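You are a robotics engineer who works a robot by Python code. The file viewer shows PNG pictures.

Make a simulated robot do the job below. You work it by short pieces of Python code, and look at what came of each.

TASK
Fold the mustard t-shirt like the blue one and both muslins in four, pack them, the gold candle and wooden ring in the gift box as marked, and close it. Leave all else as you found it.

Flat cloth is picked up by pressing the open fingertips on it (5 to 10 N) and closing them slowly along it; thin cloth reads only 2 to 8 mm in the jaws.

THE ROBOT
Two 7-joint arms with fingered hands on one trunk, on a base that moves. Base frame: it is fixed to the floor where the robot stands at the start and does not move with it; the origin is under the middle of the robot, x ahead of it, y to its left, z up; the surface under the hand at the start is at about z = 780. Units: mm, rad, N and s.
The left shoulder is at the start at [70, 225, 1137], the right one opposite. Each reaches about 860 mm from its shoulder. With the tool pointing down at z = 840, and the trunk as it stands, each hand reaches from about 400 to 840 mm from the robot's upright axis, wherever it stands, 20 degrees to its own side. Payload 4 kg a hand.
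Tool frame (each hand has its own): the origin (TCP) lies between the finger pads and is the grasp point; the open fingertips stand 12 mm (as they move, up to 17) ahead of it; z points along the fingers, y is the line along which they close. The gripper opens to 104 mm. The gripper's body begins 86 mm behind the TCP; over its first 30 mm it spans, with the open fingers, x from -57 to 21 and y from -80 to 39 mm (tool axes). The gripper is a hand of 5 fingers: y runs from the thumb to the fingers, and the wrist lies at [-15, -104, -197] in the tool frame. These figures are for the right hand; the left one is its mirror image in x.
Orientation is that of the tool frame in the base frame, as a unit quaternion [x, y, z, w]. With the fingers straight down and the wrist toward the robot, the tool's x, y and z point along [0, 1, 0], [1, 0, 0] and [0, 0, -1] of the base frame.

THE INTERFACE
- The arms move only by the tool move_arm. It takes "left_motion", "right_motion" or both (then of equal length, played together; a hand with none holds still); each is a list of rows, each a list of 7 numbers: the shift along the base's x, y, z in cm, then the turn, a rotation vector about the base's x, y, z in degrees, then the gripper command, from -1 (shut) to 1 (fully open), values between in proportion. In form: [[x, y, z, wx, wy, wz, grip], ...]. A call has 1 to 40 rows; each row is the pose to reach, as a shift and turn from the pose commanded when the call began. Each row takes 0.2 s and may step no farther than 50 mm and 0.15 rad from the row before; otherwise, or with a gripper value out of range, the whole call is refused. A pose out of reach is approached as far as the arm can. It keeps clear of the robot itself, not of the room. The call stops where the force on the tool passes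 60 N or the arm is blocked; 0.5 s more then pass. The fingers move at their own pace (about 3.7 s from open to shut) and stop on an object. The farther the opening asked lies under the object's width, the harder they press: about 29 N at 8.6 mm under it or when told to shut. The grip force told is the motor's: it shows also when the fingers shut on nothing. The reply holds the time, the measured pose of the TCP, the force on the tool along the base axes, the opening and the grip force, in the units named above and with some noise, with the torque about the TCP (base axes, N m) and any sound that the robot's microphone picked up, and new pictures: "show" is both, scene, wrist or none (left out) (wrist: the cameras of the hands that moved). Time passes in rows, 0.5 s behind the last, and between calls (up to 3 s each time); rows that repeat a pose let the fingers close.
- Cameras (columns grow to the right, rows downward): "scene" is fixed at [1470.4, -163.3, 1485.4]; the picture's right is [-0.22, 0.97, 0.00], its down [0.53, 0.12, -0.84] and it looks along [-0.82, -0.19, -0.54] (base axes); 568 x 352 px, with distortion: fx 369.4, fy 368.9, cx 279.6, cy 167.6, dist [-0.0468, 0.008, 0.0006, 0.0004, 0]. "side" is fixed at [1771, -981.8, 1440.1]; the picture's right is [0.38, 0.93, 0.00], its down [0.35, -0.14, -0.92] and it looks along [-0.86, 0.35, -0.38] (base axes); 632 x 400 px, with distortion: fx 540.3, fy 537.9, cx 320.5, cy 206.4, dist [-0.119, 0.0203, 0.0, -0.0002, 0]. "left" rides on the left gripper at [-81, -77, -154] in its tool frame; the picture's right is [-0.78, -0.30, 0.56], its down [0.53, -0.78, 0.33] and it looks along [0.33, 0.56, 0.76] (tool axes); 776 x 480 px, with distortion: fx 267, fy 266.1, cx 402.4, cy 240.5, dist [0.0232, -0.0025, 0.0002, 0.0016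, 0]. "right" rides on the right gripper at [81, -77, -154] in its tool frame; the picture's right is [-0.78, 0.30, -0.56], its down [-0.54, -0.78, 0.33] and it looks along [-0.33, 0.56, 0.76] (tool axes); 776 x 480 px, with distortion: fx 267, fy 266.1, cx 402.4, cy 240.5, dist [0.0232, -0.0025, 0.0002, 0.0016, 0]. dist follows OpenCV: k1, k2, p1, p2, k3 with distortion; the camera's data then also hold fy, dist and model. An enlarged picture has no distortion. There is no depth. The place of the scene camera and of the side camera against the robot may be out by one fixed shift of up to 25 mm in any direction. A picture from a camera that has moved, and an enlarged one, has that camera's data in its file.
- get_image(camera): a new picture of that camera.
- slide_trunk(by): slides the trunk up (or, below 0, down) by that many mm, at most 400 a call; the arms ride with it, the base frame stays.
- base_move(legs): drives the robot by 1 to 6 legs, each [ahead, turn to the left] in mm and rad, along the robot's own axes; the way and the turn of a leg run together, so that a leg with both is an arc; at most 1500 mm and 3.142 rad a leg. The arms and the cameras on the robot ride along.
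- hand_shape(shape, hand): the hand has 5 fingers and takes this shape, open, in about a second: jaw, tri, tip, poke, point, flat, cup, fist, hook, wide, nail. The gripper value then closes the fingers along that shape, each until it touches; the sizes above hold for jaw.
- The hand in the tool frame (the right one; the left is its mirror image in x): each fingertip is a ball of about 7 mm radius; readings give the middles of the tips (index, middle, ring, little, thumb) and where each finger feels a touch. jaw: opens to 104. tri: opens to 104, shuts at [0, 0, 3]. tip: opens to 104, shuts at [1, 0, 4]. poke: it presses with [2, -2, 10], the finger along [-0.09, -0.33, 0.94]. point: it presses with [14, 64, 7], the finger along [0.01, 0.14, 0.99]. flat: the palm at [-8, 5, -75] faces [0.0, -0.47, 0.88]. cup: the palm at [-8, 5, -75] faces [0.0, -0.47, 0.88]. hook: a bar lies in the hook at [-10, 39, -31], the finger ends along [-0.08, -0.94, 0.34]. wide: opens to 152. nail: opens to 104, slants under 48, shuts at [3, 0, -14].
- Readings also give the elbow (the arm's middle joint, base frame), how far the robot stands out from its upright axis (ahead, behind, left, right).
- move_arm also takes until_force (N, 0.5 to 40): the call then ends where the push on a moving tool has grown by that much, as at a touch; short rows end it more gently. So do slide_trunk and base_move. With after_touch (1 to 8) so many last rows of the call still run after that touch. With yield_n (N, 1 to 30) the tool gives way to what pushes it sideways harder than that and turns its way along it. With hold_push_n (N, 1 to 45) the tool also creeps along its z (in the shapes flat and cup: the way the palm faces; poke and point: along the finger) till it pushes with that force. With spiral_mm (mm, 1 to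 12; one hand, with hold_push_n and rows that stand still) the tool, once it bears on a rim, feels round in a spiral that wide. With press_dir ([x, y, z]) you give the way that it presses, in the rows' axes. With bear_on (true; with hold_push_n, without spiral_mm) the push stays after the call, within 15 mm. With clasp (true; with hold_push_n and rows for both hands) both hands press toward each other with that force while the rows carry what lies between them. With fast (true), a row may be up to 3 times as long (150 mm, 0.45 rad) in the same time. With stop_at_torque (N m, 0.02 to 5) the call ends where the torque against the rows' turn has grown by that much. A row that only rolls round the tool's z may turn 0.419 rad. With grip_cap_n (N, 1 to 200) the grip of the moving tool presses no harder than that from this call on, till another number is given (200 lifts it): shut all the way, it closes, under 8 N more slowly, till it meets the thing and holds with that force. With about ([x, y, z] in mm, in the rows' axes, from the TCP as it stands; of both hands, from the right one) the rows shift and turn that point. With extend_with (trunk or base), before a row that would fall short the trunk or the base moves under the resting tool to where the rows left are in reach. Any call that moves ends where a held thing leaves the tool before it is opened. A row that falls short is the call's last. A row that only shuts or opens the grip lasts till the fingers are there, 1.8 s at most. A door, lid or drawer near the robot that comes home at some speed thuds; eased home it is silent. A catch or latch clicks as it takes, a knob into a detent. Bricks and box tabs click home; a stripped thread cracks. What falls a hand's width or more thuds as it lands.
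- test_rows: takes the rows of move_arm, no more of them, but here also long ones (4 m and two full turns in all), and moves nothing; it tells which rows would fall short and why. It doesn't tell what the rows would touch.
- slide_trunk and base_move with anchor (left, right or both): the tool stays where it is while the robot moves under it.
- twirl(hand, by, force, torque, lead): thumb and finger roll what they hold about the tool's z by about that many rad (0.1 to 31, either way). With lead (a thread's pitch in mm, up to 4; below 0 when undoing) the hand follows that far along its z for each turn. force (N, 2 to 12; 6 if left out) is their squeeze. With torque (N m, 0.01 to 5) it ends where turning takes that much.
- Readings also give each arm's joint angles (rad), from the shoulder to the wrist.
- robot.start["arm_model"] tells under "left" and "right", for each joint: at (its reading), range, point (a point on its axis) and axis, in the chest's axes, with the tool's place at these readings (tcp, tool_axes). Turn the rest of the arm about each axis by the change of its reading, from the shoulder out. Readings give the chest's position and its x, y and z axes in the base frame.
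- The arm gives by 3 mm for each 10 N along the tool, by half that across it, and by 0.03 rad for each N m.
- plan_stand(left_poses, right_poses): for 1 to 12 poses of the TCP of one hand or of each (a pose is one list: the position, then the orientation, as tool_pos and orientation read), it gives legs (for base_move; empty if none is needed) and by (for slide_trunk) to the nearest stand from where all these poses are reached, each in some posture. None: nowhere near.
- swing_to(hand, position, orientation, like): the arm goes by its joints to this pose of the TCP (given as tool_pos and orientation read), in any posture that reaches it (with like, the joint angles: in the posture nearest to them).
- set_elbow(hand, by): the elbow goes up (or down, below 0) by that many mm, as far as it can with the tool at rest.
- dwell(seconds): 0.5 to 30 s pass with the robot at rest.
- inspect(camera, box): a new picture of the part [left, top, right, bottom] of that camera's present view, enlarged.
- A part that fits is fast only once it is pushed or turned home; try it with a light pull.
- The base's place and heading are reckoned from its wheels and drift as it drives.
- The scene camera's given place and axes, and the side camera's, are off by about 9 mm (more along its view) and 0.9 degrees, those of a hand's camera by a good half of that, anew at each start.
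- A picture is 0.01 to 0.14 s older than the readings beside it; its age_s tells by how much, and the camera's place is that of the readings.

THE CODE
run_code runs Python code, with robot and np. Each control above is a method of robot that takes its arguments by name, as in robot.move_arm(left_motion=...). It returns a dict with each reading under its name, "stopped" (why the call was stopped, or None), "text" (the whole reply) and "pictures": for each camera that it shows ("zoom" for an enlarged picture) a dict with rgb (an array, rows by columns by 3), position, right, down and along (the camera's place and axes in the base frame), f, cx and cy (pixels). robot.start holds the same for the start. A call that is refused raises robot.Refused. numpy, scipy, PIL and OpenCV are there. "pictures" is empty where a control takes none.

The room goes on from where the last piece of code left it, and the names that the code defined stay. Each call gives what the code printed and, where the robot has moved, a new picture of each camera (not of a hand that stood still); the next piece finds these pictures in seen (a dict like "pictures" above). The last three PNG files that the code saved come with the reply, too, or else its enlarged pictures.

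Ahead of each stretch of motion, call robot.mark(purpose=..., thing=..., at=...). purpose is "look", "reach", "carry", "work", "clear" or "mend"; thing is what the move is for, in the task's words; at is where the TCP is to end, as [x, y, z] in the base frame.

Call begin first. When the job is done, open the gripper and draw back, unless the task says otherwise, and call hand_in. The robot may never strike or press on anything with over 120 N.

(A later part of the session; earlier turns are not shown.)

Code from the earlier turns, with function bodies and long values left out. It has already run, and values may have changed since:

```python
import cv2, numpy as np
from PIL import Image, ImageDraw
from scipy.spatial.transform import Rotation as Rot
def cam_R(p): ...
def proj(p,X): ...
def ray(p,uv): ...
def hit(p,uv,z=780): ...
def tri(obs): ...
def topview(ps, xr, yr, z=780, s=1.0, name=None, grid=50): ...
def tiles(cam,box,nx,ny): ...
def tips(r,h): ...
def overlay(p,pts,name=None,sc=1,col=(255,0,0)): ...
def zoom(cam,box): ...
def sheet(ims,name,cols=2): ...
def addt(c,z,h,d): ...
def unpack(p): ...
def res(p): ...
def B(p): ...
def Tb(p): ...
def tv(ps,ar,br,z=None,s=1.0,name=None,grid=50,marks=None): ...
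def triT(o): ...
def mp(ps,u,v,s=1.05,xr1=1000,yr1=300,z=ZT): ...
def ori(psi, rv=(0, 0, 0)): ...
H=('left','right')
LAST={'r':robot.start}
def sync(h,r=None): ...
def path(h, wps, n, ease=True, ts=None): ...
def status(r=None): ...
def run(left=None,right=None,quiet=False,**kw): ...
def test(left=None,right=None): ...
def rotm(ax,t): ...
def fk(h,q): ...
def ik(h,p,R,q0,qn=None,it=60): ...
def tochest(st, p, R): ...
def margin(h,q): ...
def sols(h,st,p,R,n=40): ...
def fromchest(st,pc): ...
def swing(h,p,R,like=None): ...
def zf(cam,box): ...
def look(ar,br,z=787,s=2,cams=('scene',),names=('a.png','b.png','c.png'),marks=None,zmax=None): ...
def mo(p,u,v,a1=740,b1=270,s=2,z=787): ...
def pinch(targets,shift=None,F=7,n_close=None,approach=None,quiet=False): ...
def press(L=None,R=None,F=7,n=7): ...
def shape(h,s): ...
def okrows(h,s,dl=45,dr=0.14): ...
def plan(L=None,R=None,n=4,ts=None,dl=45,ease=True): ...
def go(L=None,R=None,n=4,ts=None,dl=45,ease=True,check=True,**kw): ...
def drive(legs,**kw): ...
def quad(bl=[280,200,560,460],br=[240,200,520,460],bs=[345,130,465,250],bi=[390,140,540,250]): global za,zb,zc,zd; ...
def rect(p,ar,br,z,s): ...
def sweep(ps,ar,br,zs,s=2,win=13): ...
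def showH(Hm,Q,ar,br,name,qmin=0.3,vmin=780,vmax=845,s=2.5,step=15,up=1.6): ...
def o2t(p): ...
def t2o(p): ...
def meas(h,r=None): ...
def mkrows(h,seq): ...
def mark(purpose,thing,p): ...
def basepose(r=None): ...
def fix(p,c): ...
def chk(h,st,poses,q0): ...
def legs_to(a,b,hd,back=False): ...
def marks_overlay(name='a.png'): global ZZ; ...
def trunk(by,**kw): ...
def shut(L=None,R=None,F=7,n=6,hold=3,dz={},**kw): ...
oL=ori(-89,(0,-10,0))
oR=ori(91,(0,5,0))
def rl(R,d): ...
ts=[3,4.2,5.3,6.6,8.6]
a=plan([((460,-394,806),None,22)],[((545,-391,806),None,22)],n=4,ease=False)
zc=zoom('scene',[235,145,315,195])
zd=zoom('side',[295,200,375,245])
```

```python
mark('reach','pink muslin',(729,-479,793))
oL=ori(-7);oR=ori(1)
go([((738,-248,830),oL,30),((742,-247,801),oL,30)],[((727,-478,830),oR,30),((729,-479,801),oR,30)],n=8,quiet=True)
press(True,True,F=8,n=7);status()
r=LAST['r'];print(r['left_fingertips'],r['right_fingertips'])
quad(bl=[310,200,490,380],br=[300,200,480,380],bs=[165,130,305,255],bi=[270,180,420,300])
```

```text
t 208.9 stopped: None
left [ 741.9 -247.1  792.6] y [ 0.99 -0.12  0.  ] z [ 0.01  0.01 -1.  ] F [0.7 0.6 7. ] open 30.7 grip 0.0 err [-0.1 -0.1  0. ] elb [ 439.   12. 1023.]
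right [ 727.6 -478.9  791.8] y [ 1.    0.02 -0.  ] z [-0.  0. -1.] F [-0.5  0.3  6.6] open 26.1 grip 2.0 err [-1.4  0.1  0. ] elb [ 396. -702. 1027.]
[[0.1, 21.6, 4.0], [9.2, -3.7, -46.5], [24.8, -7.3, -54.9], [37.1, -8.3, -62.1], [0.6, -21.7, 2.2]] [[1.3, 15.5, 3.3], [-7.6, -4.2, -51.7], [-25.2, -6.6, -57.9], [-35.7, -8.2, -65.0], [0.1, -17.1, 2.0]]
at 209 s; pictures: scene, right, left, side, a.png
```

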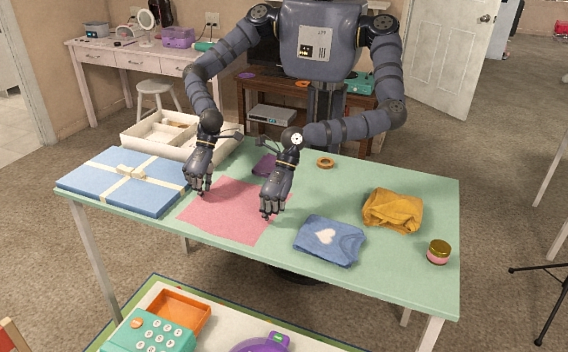

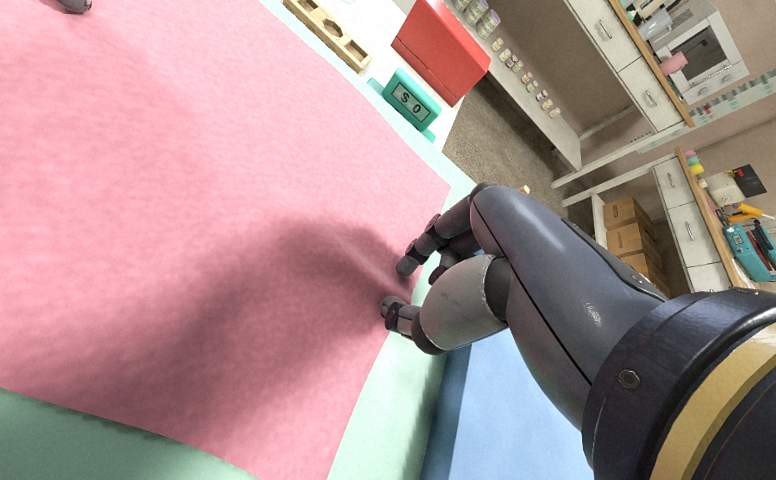

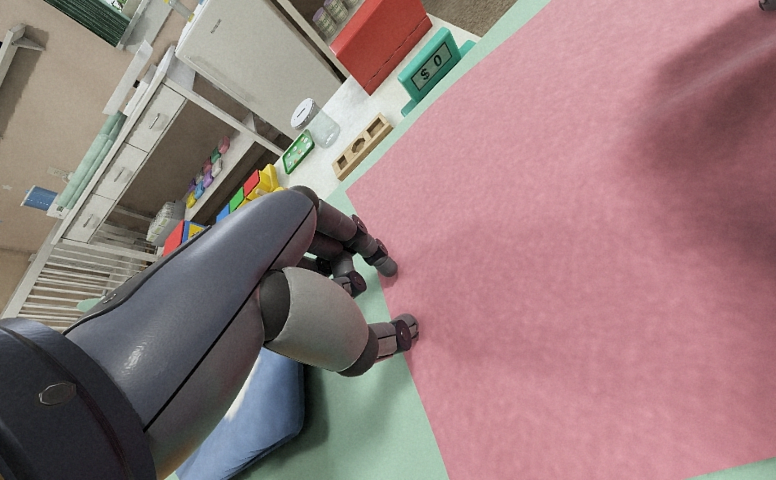

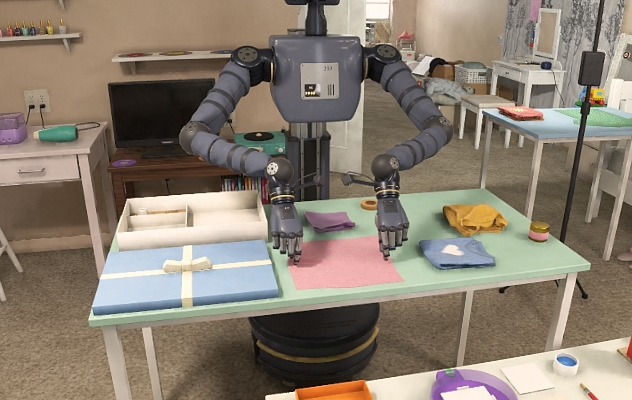

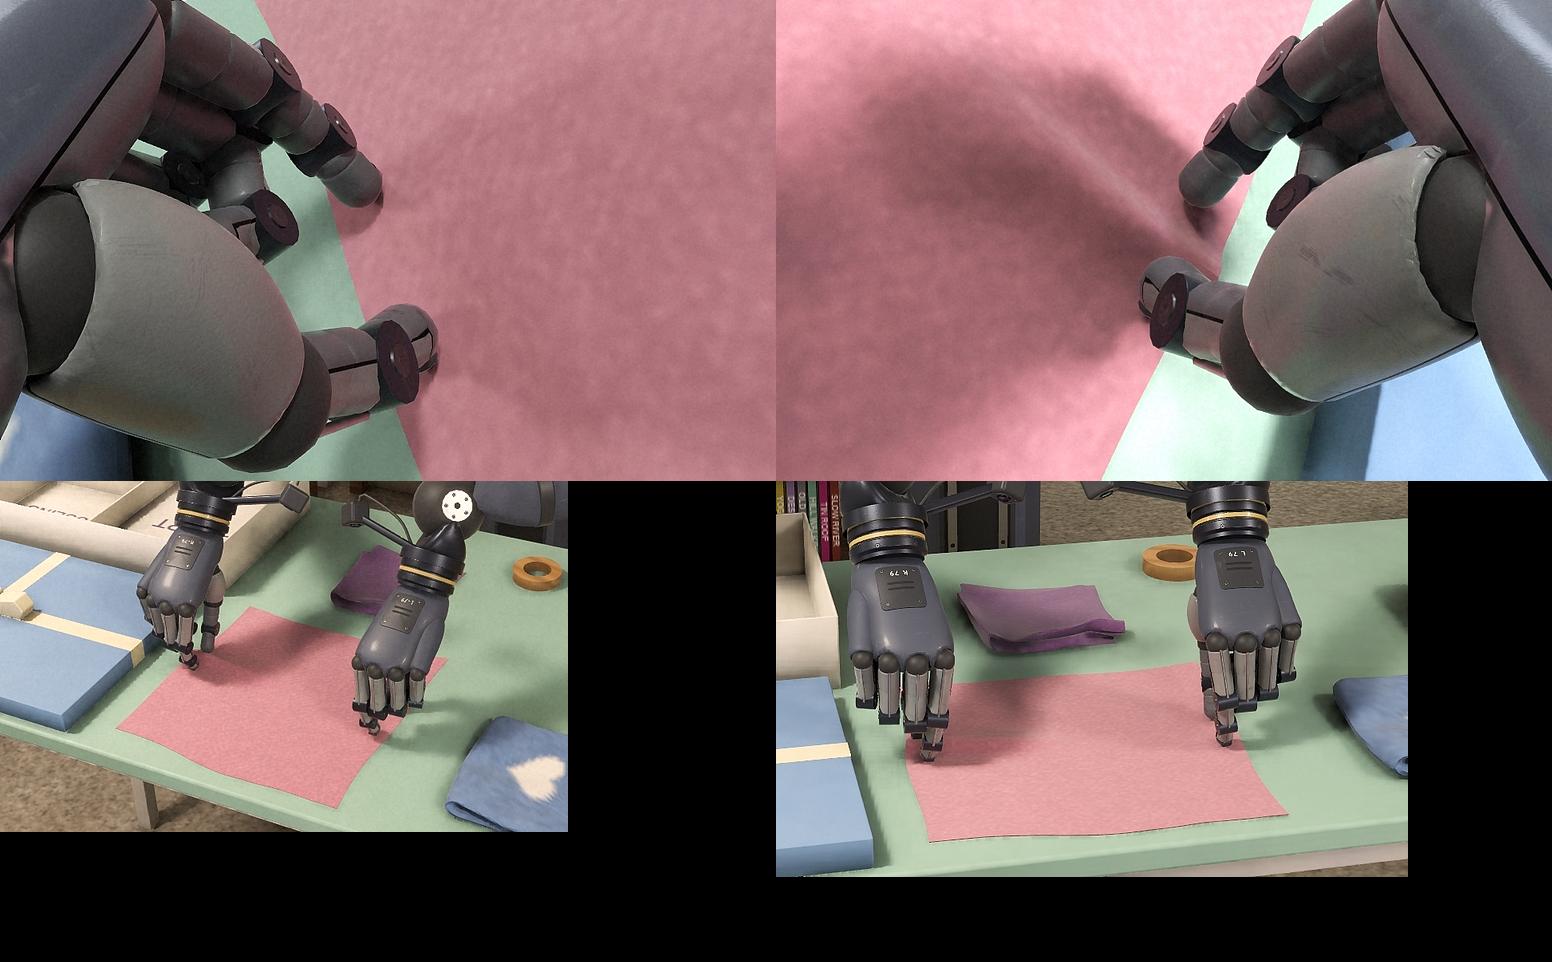

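```python
mark('work','pink muslin',(612,-482,930))
r=shut(L=(0,0,0),R=(0,0,0),n=8,F=8,grip_cap_n=14)
print(LAST['r']['left_fingertips'],LAST['r']['right_fingertips'])
if not r['stopped']:
    go([((740,-247,830),),((715,-247,915),ori(-6,(0,8,0))),((625,-247,934),ori(-4,(0,22,0)))],[((727,-479,830),),((708,-480,915),ori(2,(0,8,0))),((624,-481,934),ori(4,(0,22,0)))],n=14,ts=[1,3,5])
zc=zf('scene',[175,120,315,235]);zd=zf('side',[265,160,405,275]);sheet([Image.fromarray(z['rgb']) for z in(zc,zd)],'a.png')
```

```text
t 212.9 stopped: None
left [ 740.6 -248.1  791.5] y [ 0.99 -0.12  0.  ] z [ 0.    0.01 -1.  ] F [-2.5  0.7  8.9] open 9.1 grip 14.2 err [-1.4 -1.1  3.6] elb [ 438.   11. 1022.]
right [ 727.7 -479.   791.6] y [1.   0.02 0.  ] z [ 0.  0. -1.] F [-0.8  0.3  6.7] open 10.1 grip 14.6 err [-1.3  0.   2.7] elb [ 395. -702. 1027.]
[[-1.8, 7.2, 1.6], [7.9, -1.6, -58.7], [25.1, -3.0, -65.9], [36.5, -5.8, -70.7], [-0.6, -7.3, 1.9]] [[1.0, 6.7, 2.2], [-7.5, -2.4, -58.9], [-24.6, -4.1, -66.7], [-36.6, -5.2, -70.2], [-0.4, -6.5, 0.9]]
t 216.1 stopped: None
left [ 624.  -247.8  932. ] y [ 0.92 -0.07 -0.38] z [-0.38  0.01 -0.93] F [-0.4 -0.5 -1.3] open 8.8 grip 13.5 err [-1.  -0.8 -2. ] elb [ 457.   35. 1073.]
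right [ 622.6 -481.6  933.6] y [ 0.93  0.07 -0.37] z [-0.37 -0.   -0.93] F [2.3 0.5 0.5] open 8.5 grip 13.4 err [-1.4 -0.6 -0.4] elb [ 404. -735. 1088.]
at 216 s; pictures: scene, right, left, side, a.png
```

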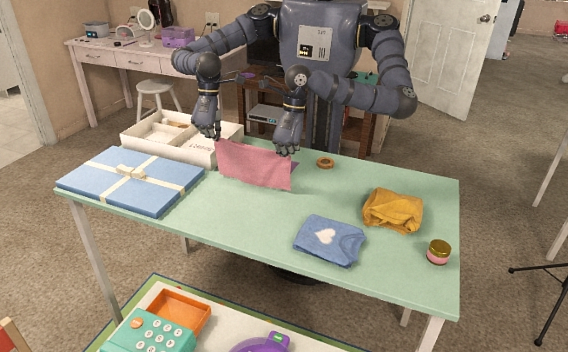

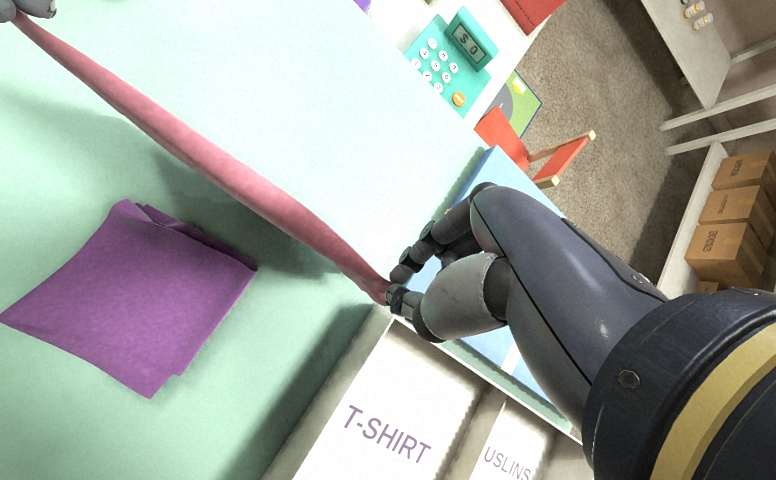

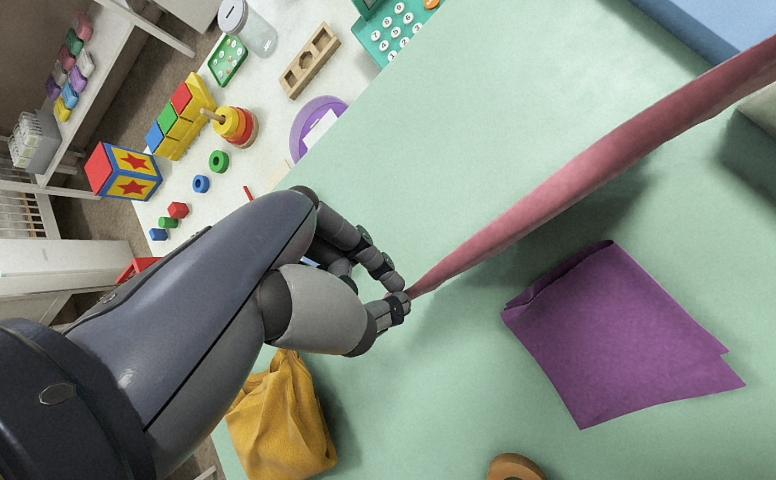

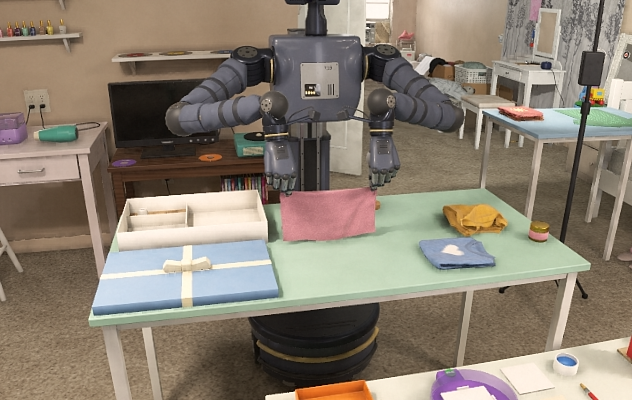

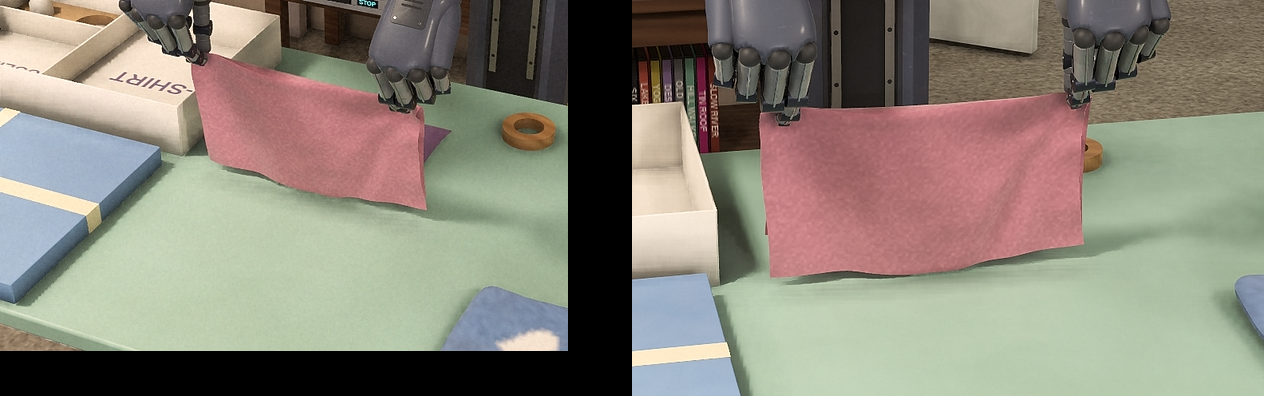

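```python
import inspect as _i
status()
```

```text
t 216.1 stopped: None
left [ 624.  -247.8  932. ] y [ 0.92 -0.07 -0.38] z [-0.38  0.01 -0.93] F [-0.4 -0.5 -1.3] open 8.8 grip 13.5 err [-1.  -0.8 -2. ] elb [ 457.   35. 1073.]
right [ 622.6 -481.6  933.6] y [ 0.93  0.07 -0.37] z [-0.37 -0.   -0.93] F [2.3 0.5 0.5] open 8.5 grip 13.4 err [-1.4 -0.6 -0.4] elb [ 404. -735. 1088.]
at 216 s; pictures: none, as the robot has not moved
```

```python
p1=zf('scene',[230,100,450,260]);p2=zf('side',[260,100,520,280])
sheet([Image.fromarray(p1['rgb']),Image.fromarray(p2['rgb'])],'a.png')
Image.fromarray(robot.get_image(camera='scene')['pictures']['scene']['rgb']).resize((1136,704)).save('b.png')
```

```text
at 220 s; pictures: a.png, b.png
```

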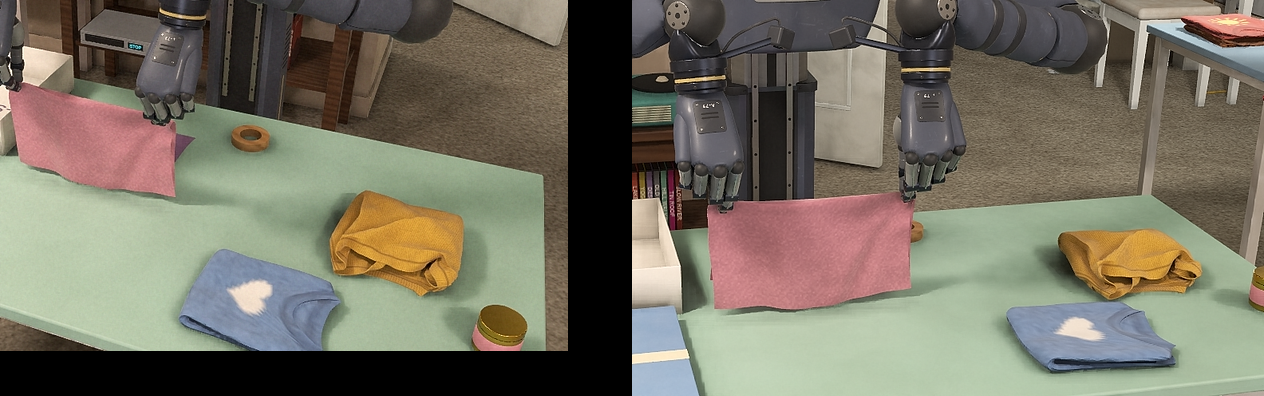

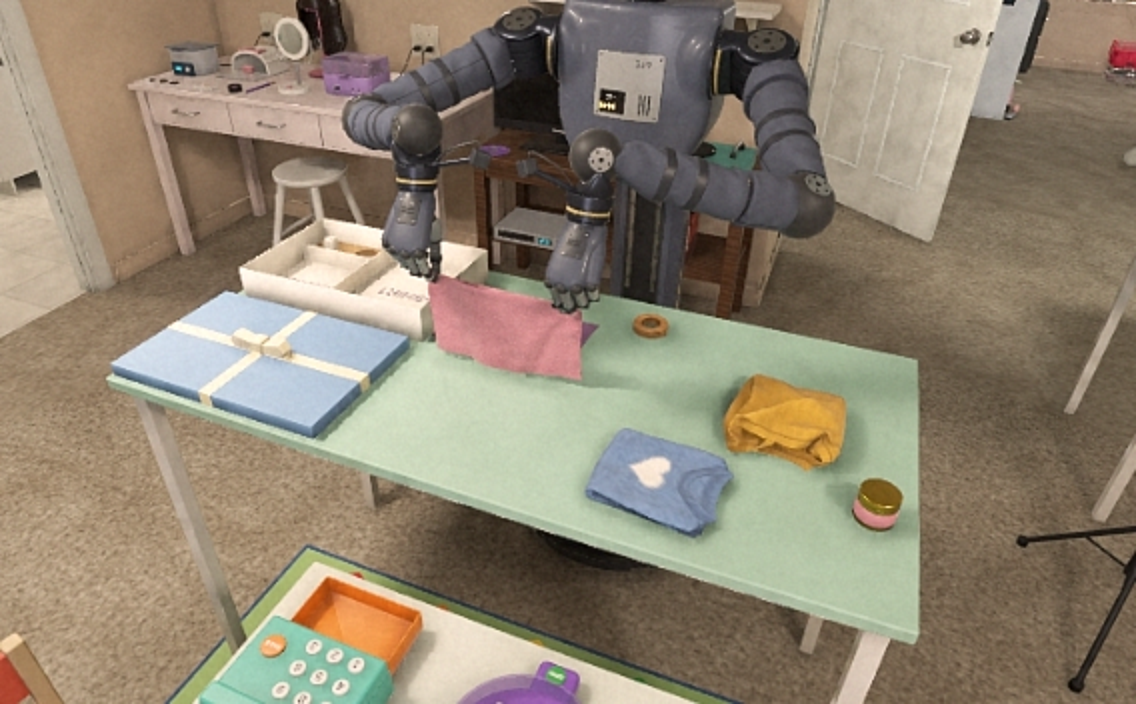

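```python
mark('work','pink muslin',(742,-247,806))
def W(b,psi): return [((607,b,922),ori(psi,(0,25,0)),None),((630,b,901),ori(psi,(0,27,0)),None),((675,b,863),ori(psi,(0,30,0)),None),((744,b,806),ori(psi,(0,32,0)),None)]
r=go(W(-247,-4),W(-481,4),n=17,ts=[1,2,3.4,5.4])
quad(bs=[220,120,340,220],bi=[280,150,430,260])
```

```text
t 223.7 stopped: None
left [ 743.6 -247.8  803.6] y [ 0.84 -0.07 -0.53] z [-0.53  0.01 -0.85] F [-0.  -1.  -0.5] open 8.8 grip 14.0 err [-0.4 -0.8 -2.4] elb [ 482. -104. 1081.]
right [ 743.6 -481.4  804.9] y [ 0.85  0.08 -0.53] z [-0.53 -0.   -0.85] F [2.5 1.3 2.4] open 8.3 grip 13.9 err [-0.4 -0.4 -1.1] elb [ 468. -599. 1073.]
at 224 s; pictures: scene, right, left, side, a.png
```

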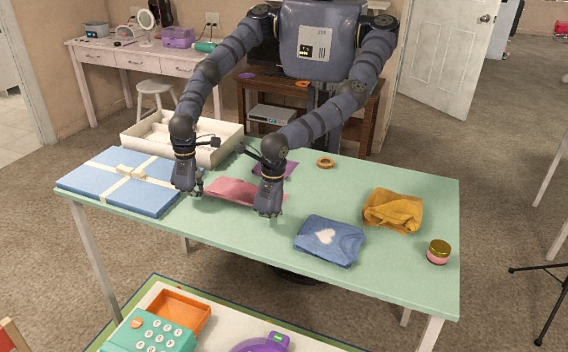

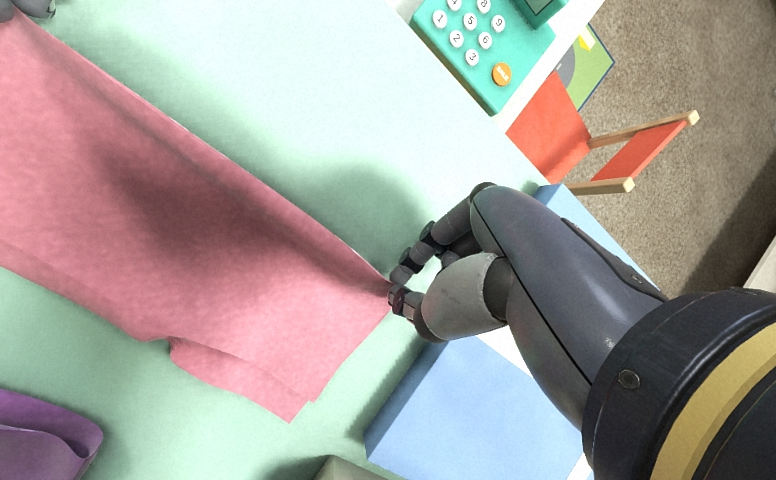

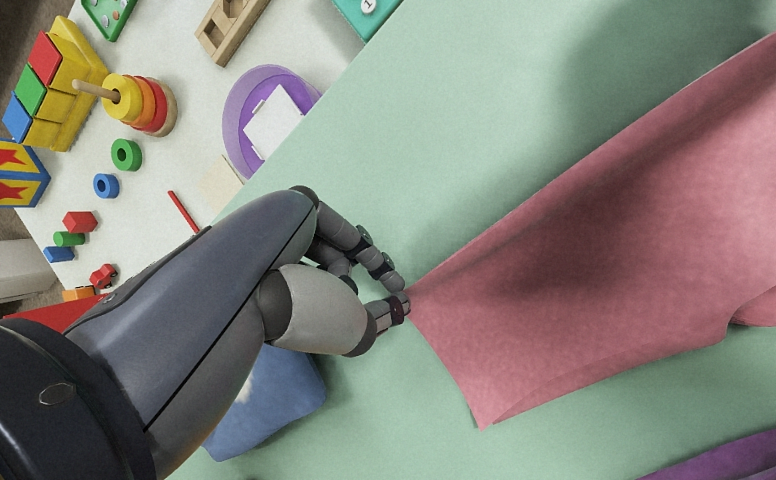

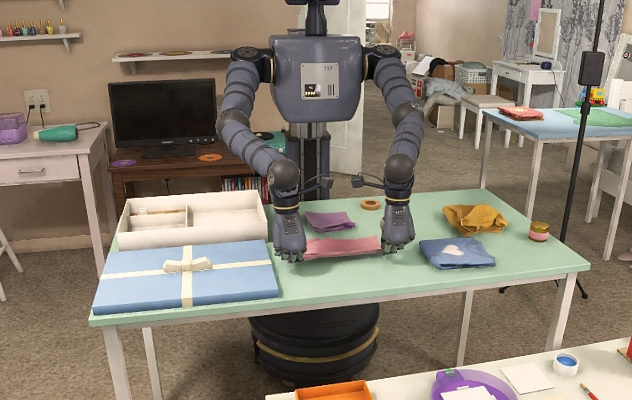

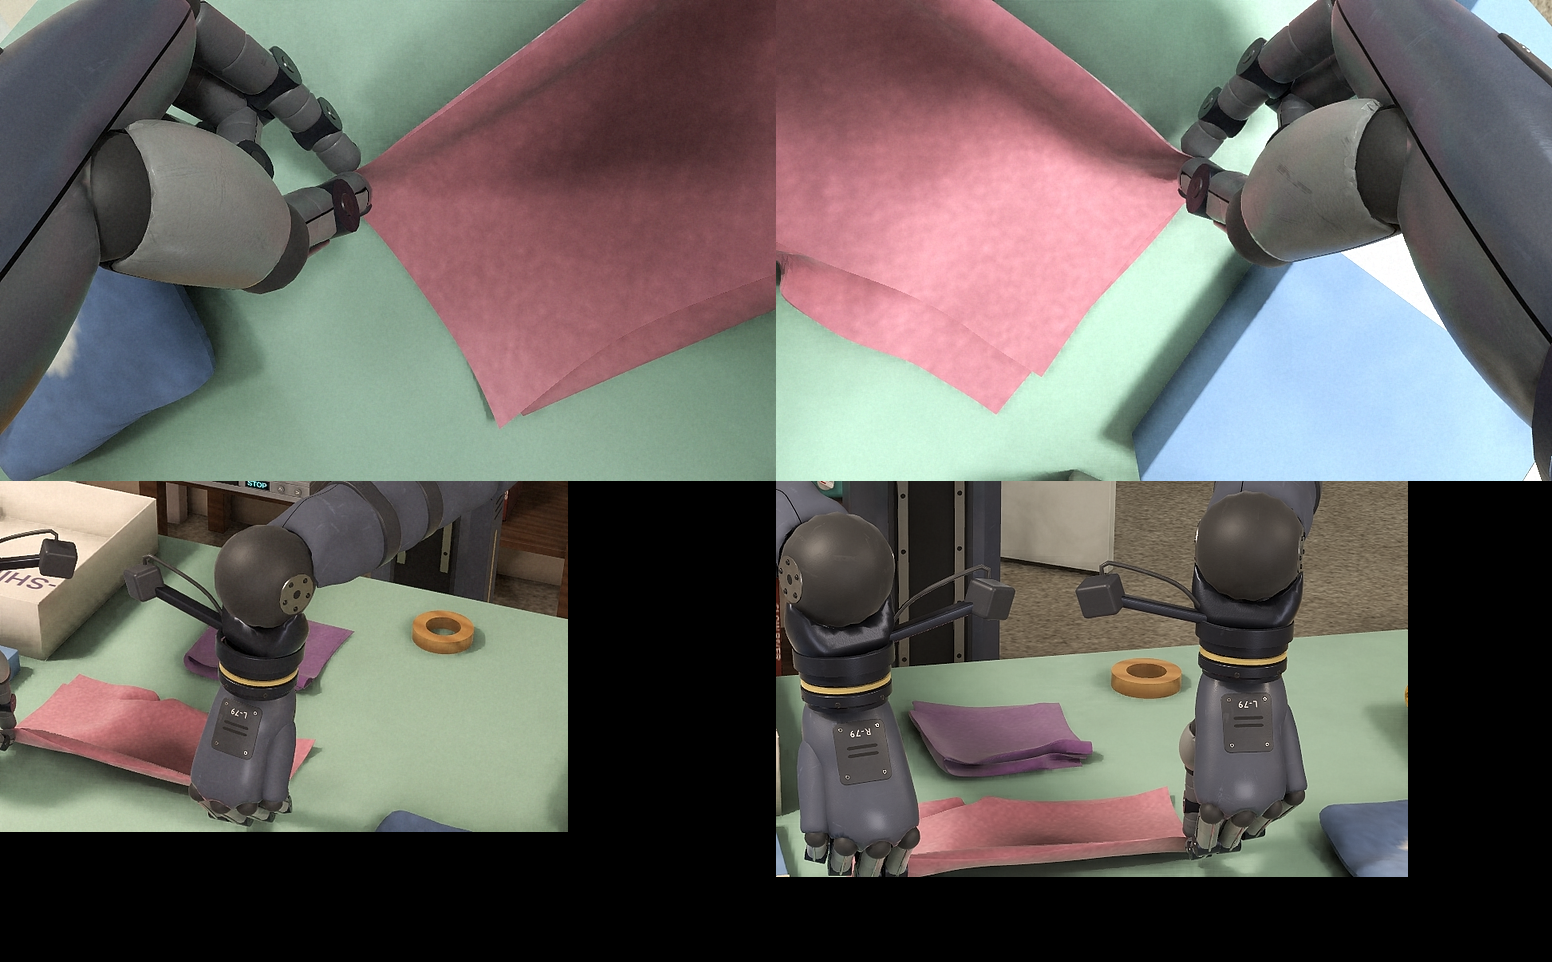

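```python
o=look((560,800),(-540,-200),z=786,s=3,cams=('left','right'),names=('a.png','b.png'))
```

```text
at 228 s; pictures: a.png, b.png
```

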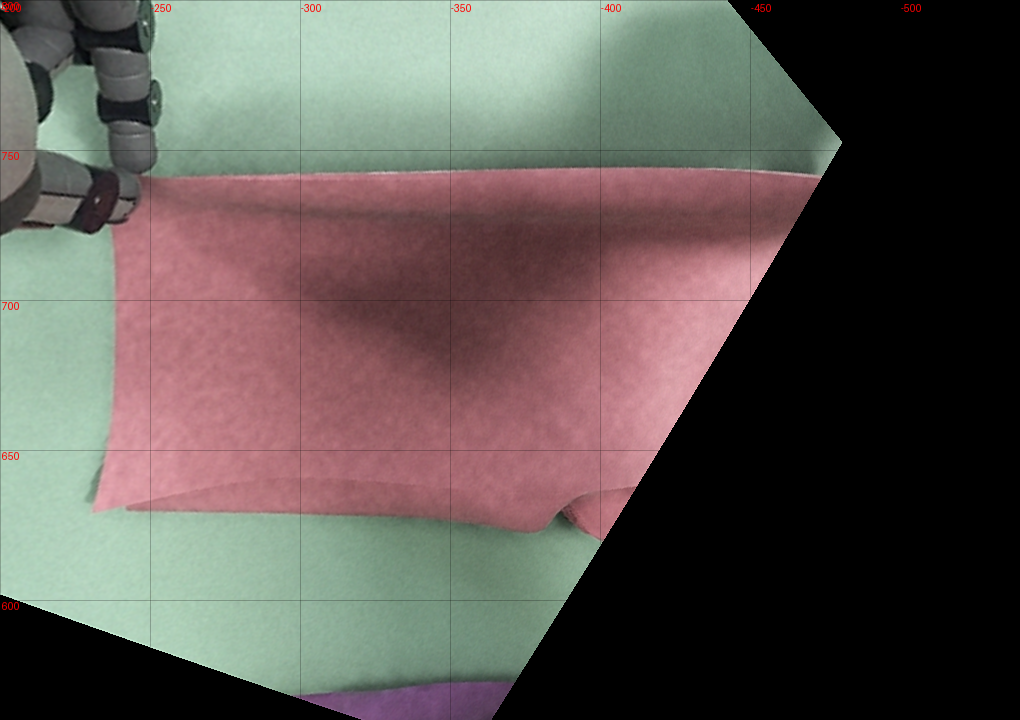

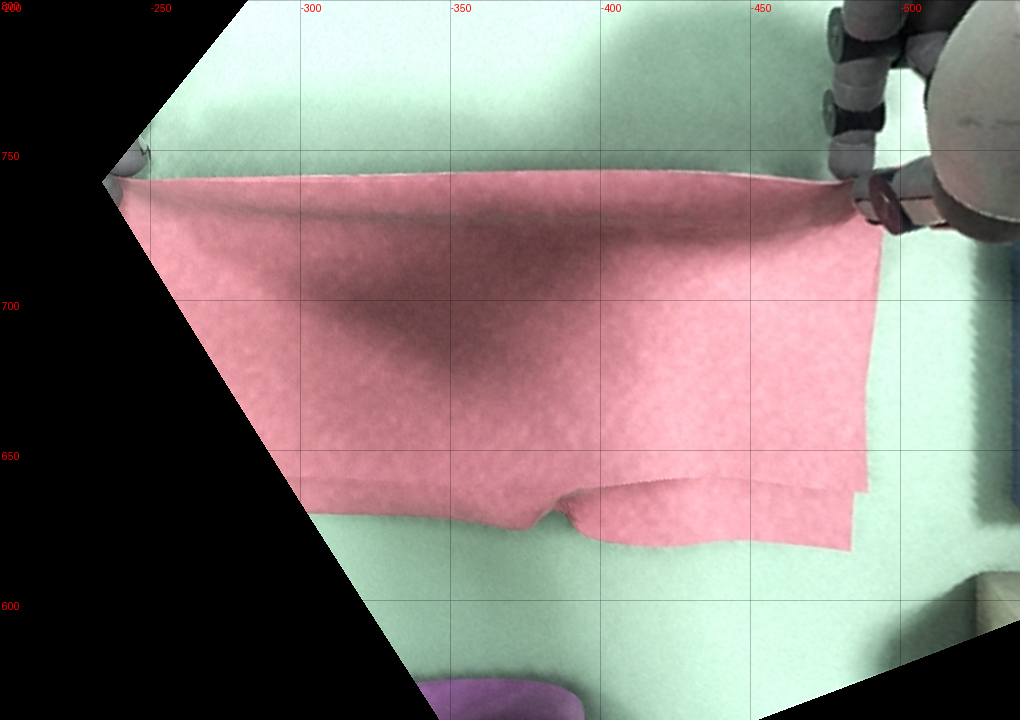

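```python
mark('clear','pink muslin',(760,-247,835))
def W(b,psi): return [((748,b,805),ori(psi,(0,32,0)),22),((750,b,806),ori(psi,(0,32,0)),24),((764,b,838),ori(psi,(0,26,0)),26)]
r=go(W(-247,-4),W(-481,4),n=7,ts=[2.5,4,7],quiet=True,ease=False)
mark('reach','pink muslin',(648,-325,865))
oL=ori(-89,(0,-10,0));oR=ori(91,(0,5,0))
a=plan([((740,-235,875),ori(-30,(0,12,0)),30),((648,-310,865),oL,34)],[((760,-490,875),ori(35,(0,16,0)),30),((735,-420,865),oR,34)],n=12,ts=[1,3])
t=robot.test_rows(**{h+'_motion':mkrows(h,s) for h,s in a.items()});print(t['text'])
if 'every row is in reach' in t['text']:
    r=run(**a)
```

```text
every row is in reach
left fingertips at the last pose, as now bent (base frame): [[584.0, -433.0, 859.0], [587.0, -410.0, 911.0], [602.0, -409.0, 922.0], [613.0, -410.0, 931.0], [590.0, -393.0, 860.0]]
right fingertips at the last pose, as now bent (base frame): [[656.0, -517.0, 860.0], [666.0, -543.0, 910.0], [682.0, -548.0, 918.0], [693.0, -551.0, 923.0], [650.0, -558.0, 861.0]]
t 233.0 stopped: None
left [ 647.2 -310.8  863. ] y [ 0.01 -1.    0.  ] z [ 0.18  0.   -0.98] F [0.8 0.3 0. ] open 33.8 grip 0.1 err [-0.8 -0.8 -2. ] elb [ 440.   43. 1047.]
right [ 734.3 -420.4  864. ] y [-0.02  1.    0.  ] z [-0.08  0.   -1.  ] F [1.1 0.5 1.2] open 35.4 grip 0.1 err [-0.7 -0.4 -1. ] elb [ 467. -603. 1074.]
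at 233 s; pictures: scene, right, left, side
```

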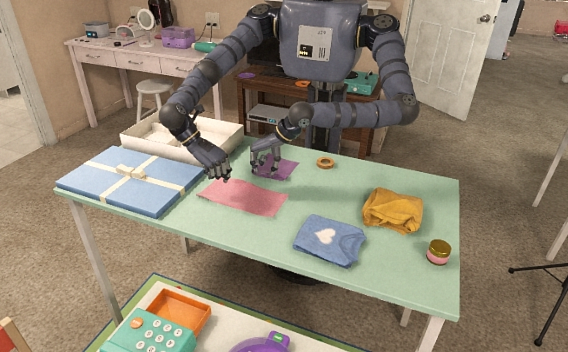

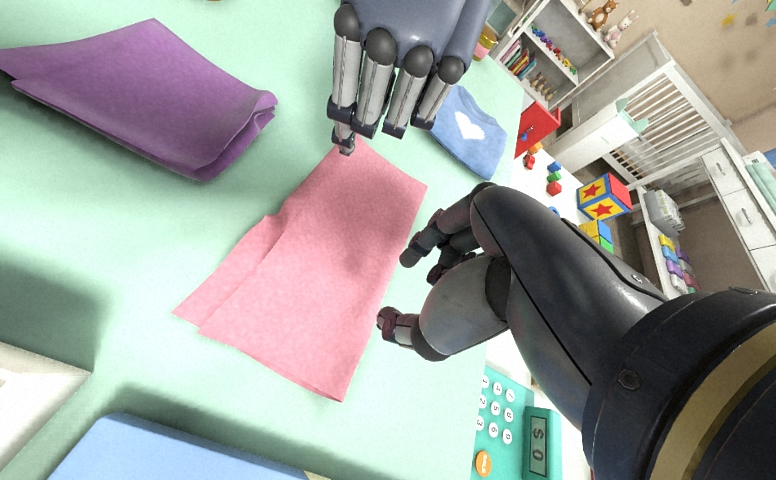

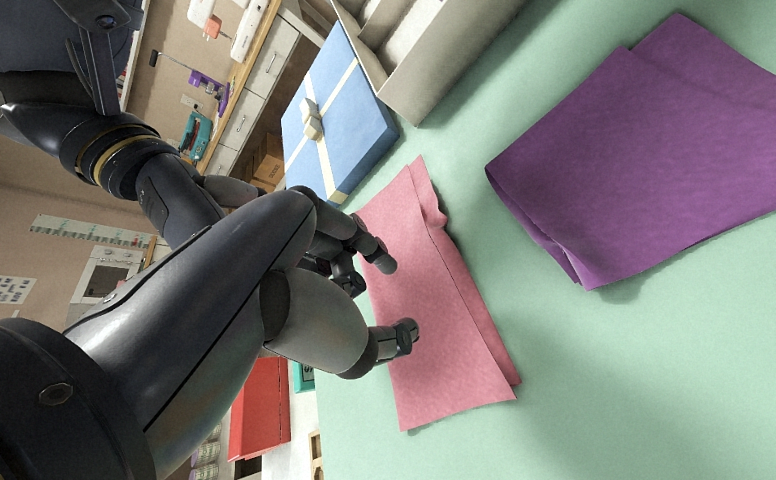

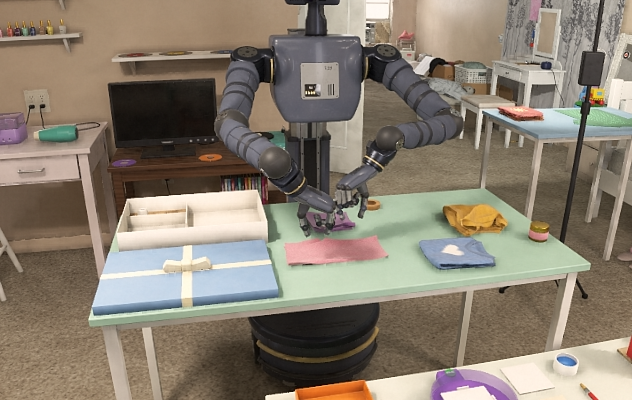

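```python
o=look((580,800),(-540,-200),z=784,s=3,cams=('left','right','scene'),names=('a.png','b.png','c.png'))
```

```text
at 233 s; pictures: a.png, b.png, c.png
```

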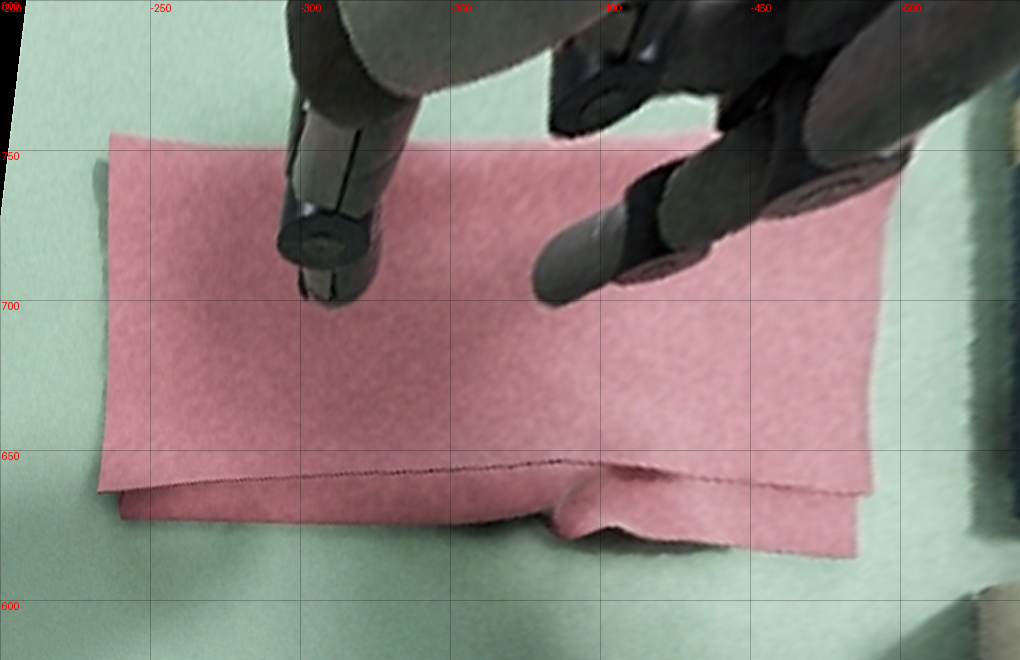

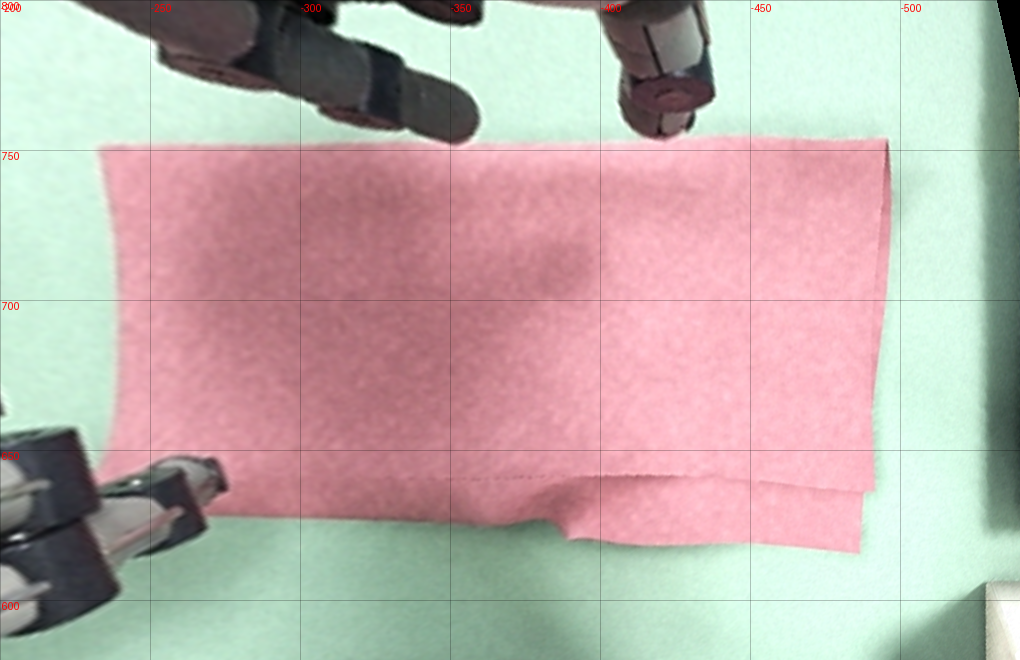

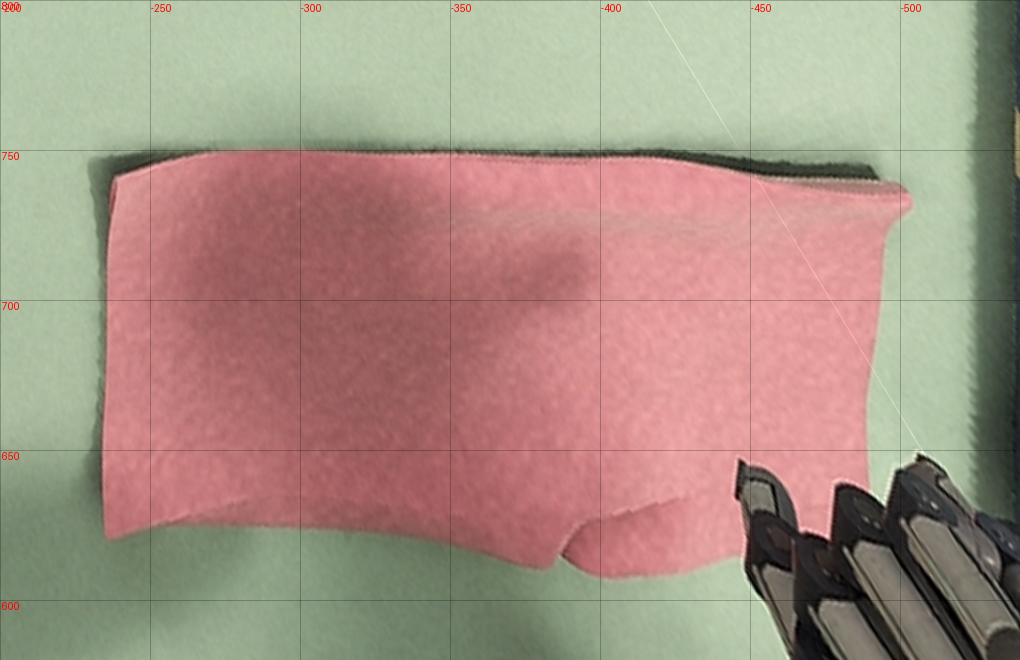

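```python
mark('reach','pink muslin',(650,-364,797))
r=go([((649,-356,832),oL,34),((650,-364,802),oL,34)],[((737,-372,832),oR,34),((738,-364,802),oR,34)],n=6,quiet=True)
r=press(True,True,F=8,n=7);status()
quad(bs=[220,140,320,220],bi=[280,190,400,280])
```

```text
t 236.6 stopped: None
left [ 650.8 -365.1  793.1] y [ 0.02 -1.    0.01] z [ 0.18 -0.   -0.98] F [-1.  1.  8.] open 32.2 grip 0.1 err [ 0.8 -1.1  0. ] elb [ 442.  -13. 1019.]
right [ 735.6 -364.   793. ] y [-0.02  1.    0.  ] z [-0.08  0.   -1.  ] F [2.  2.1 6.4] open 33.9 grip 0.0 err [-2.4 -0.   0. ] elb [ 476. -517. 1075.]
at 237 s; pictures: scene, right, left, side, a.png
```

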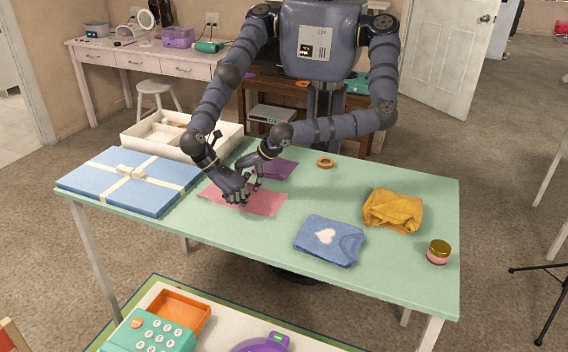

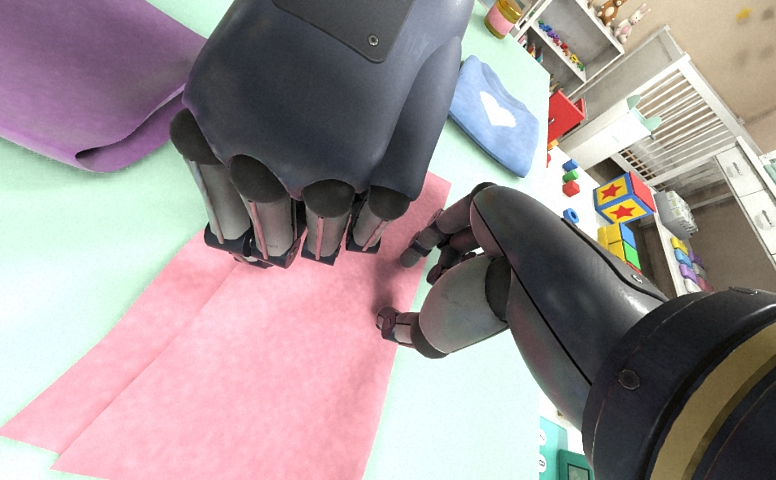

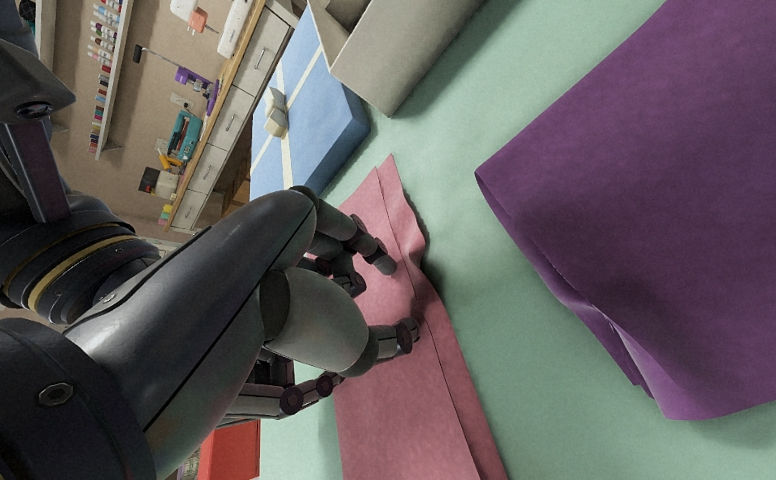

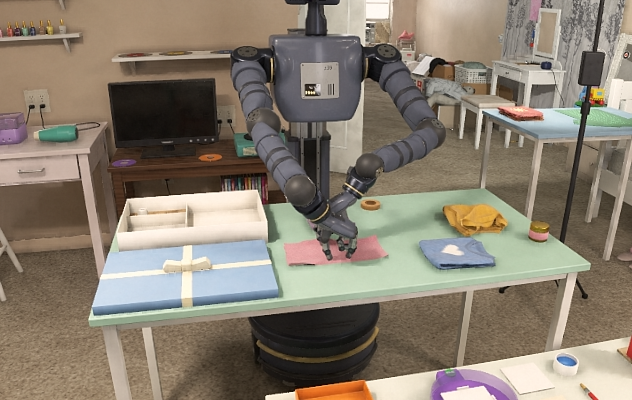

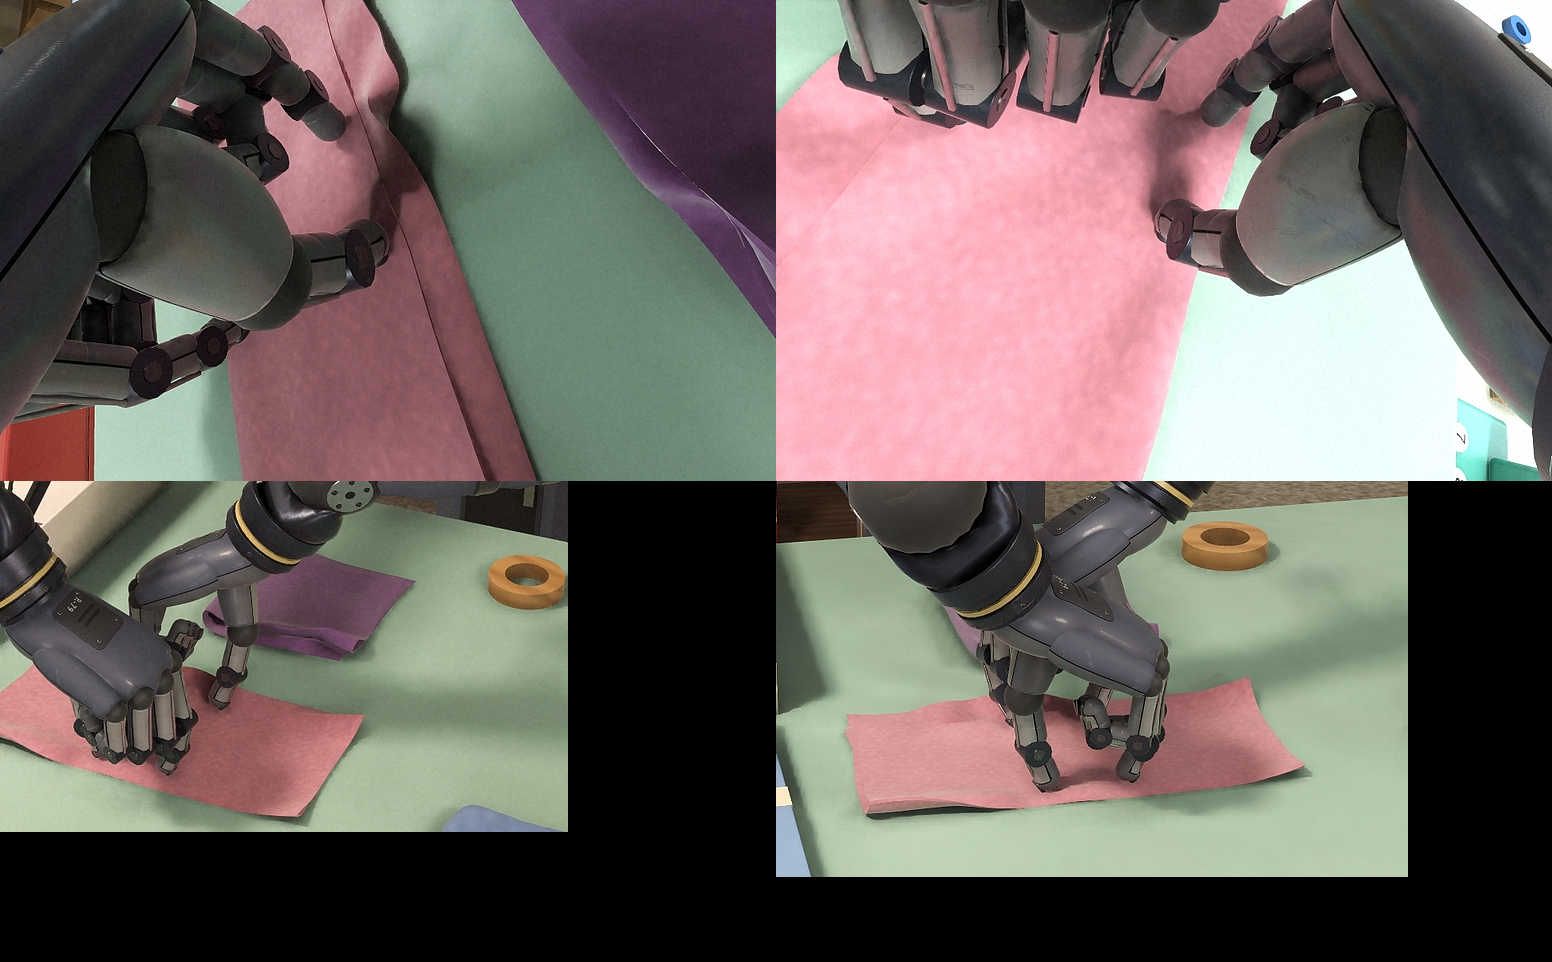

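```python
mark('work','pink muslin',(650,-364,794))
r=shut((0,0,0),(0,0,0),F=8,n=9,grip_cap_n=14)
quad(bs=[220,140,320,220],bi=[280,190,400,280])
```

```text
t 241.6 stopped: None
left [ 651.  -364.9  791.9] y [ 0.02 -1.    0.01] z [ 0.18 -0.   -0.98] F [-1.2  1.5  8.4] open 10.1 grip 14.1 err [ 1.  -0.9  3.4] elb [ 443.  -14. 1018.]
right [ 735.6 -363.3  791.3] y [-0.02  1.    0.  ] z [-0.08  0.   -1.  ] F [1.1 2.1 8. ] open 9.4 grip 13.9 err [-2.4  0.7  3.2] elb [ 477. -508. 1080.]
at 242 s; pictures: scene, right, left, side, a.png
```

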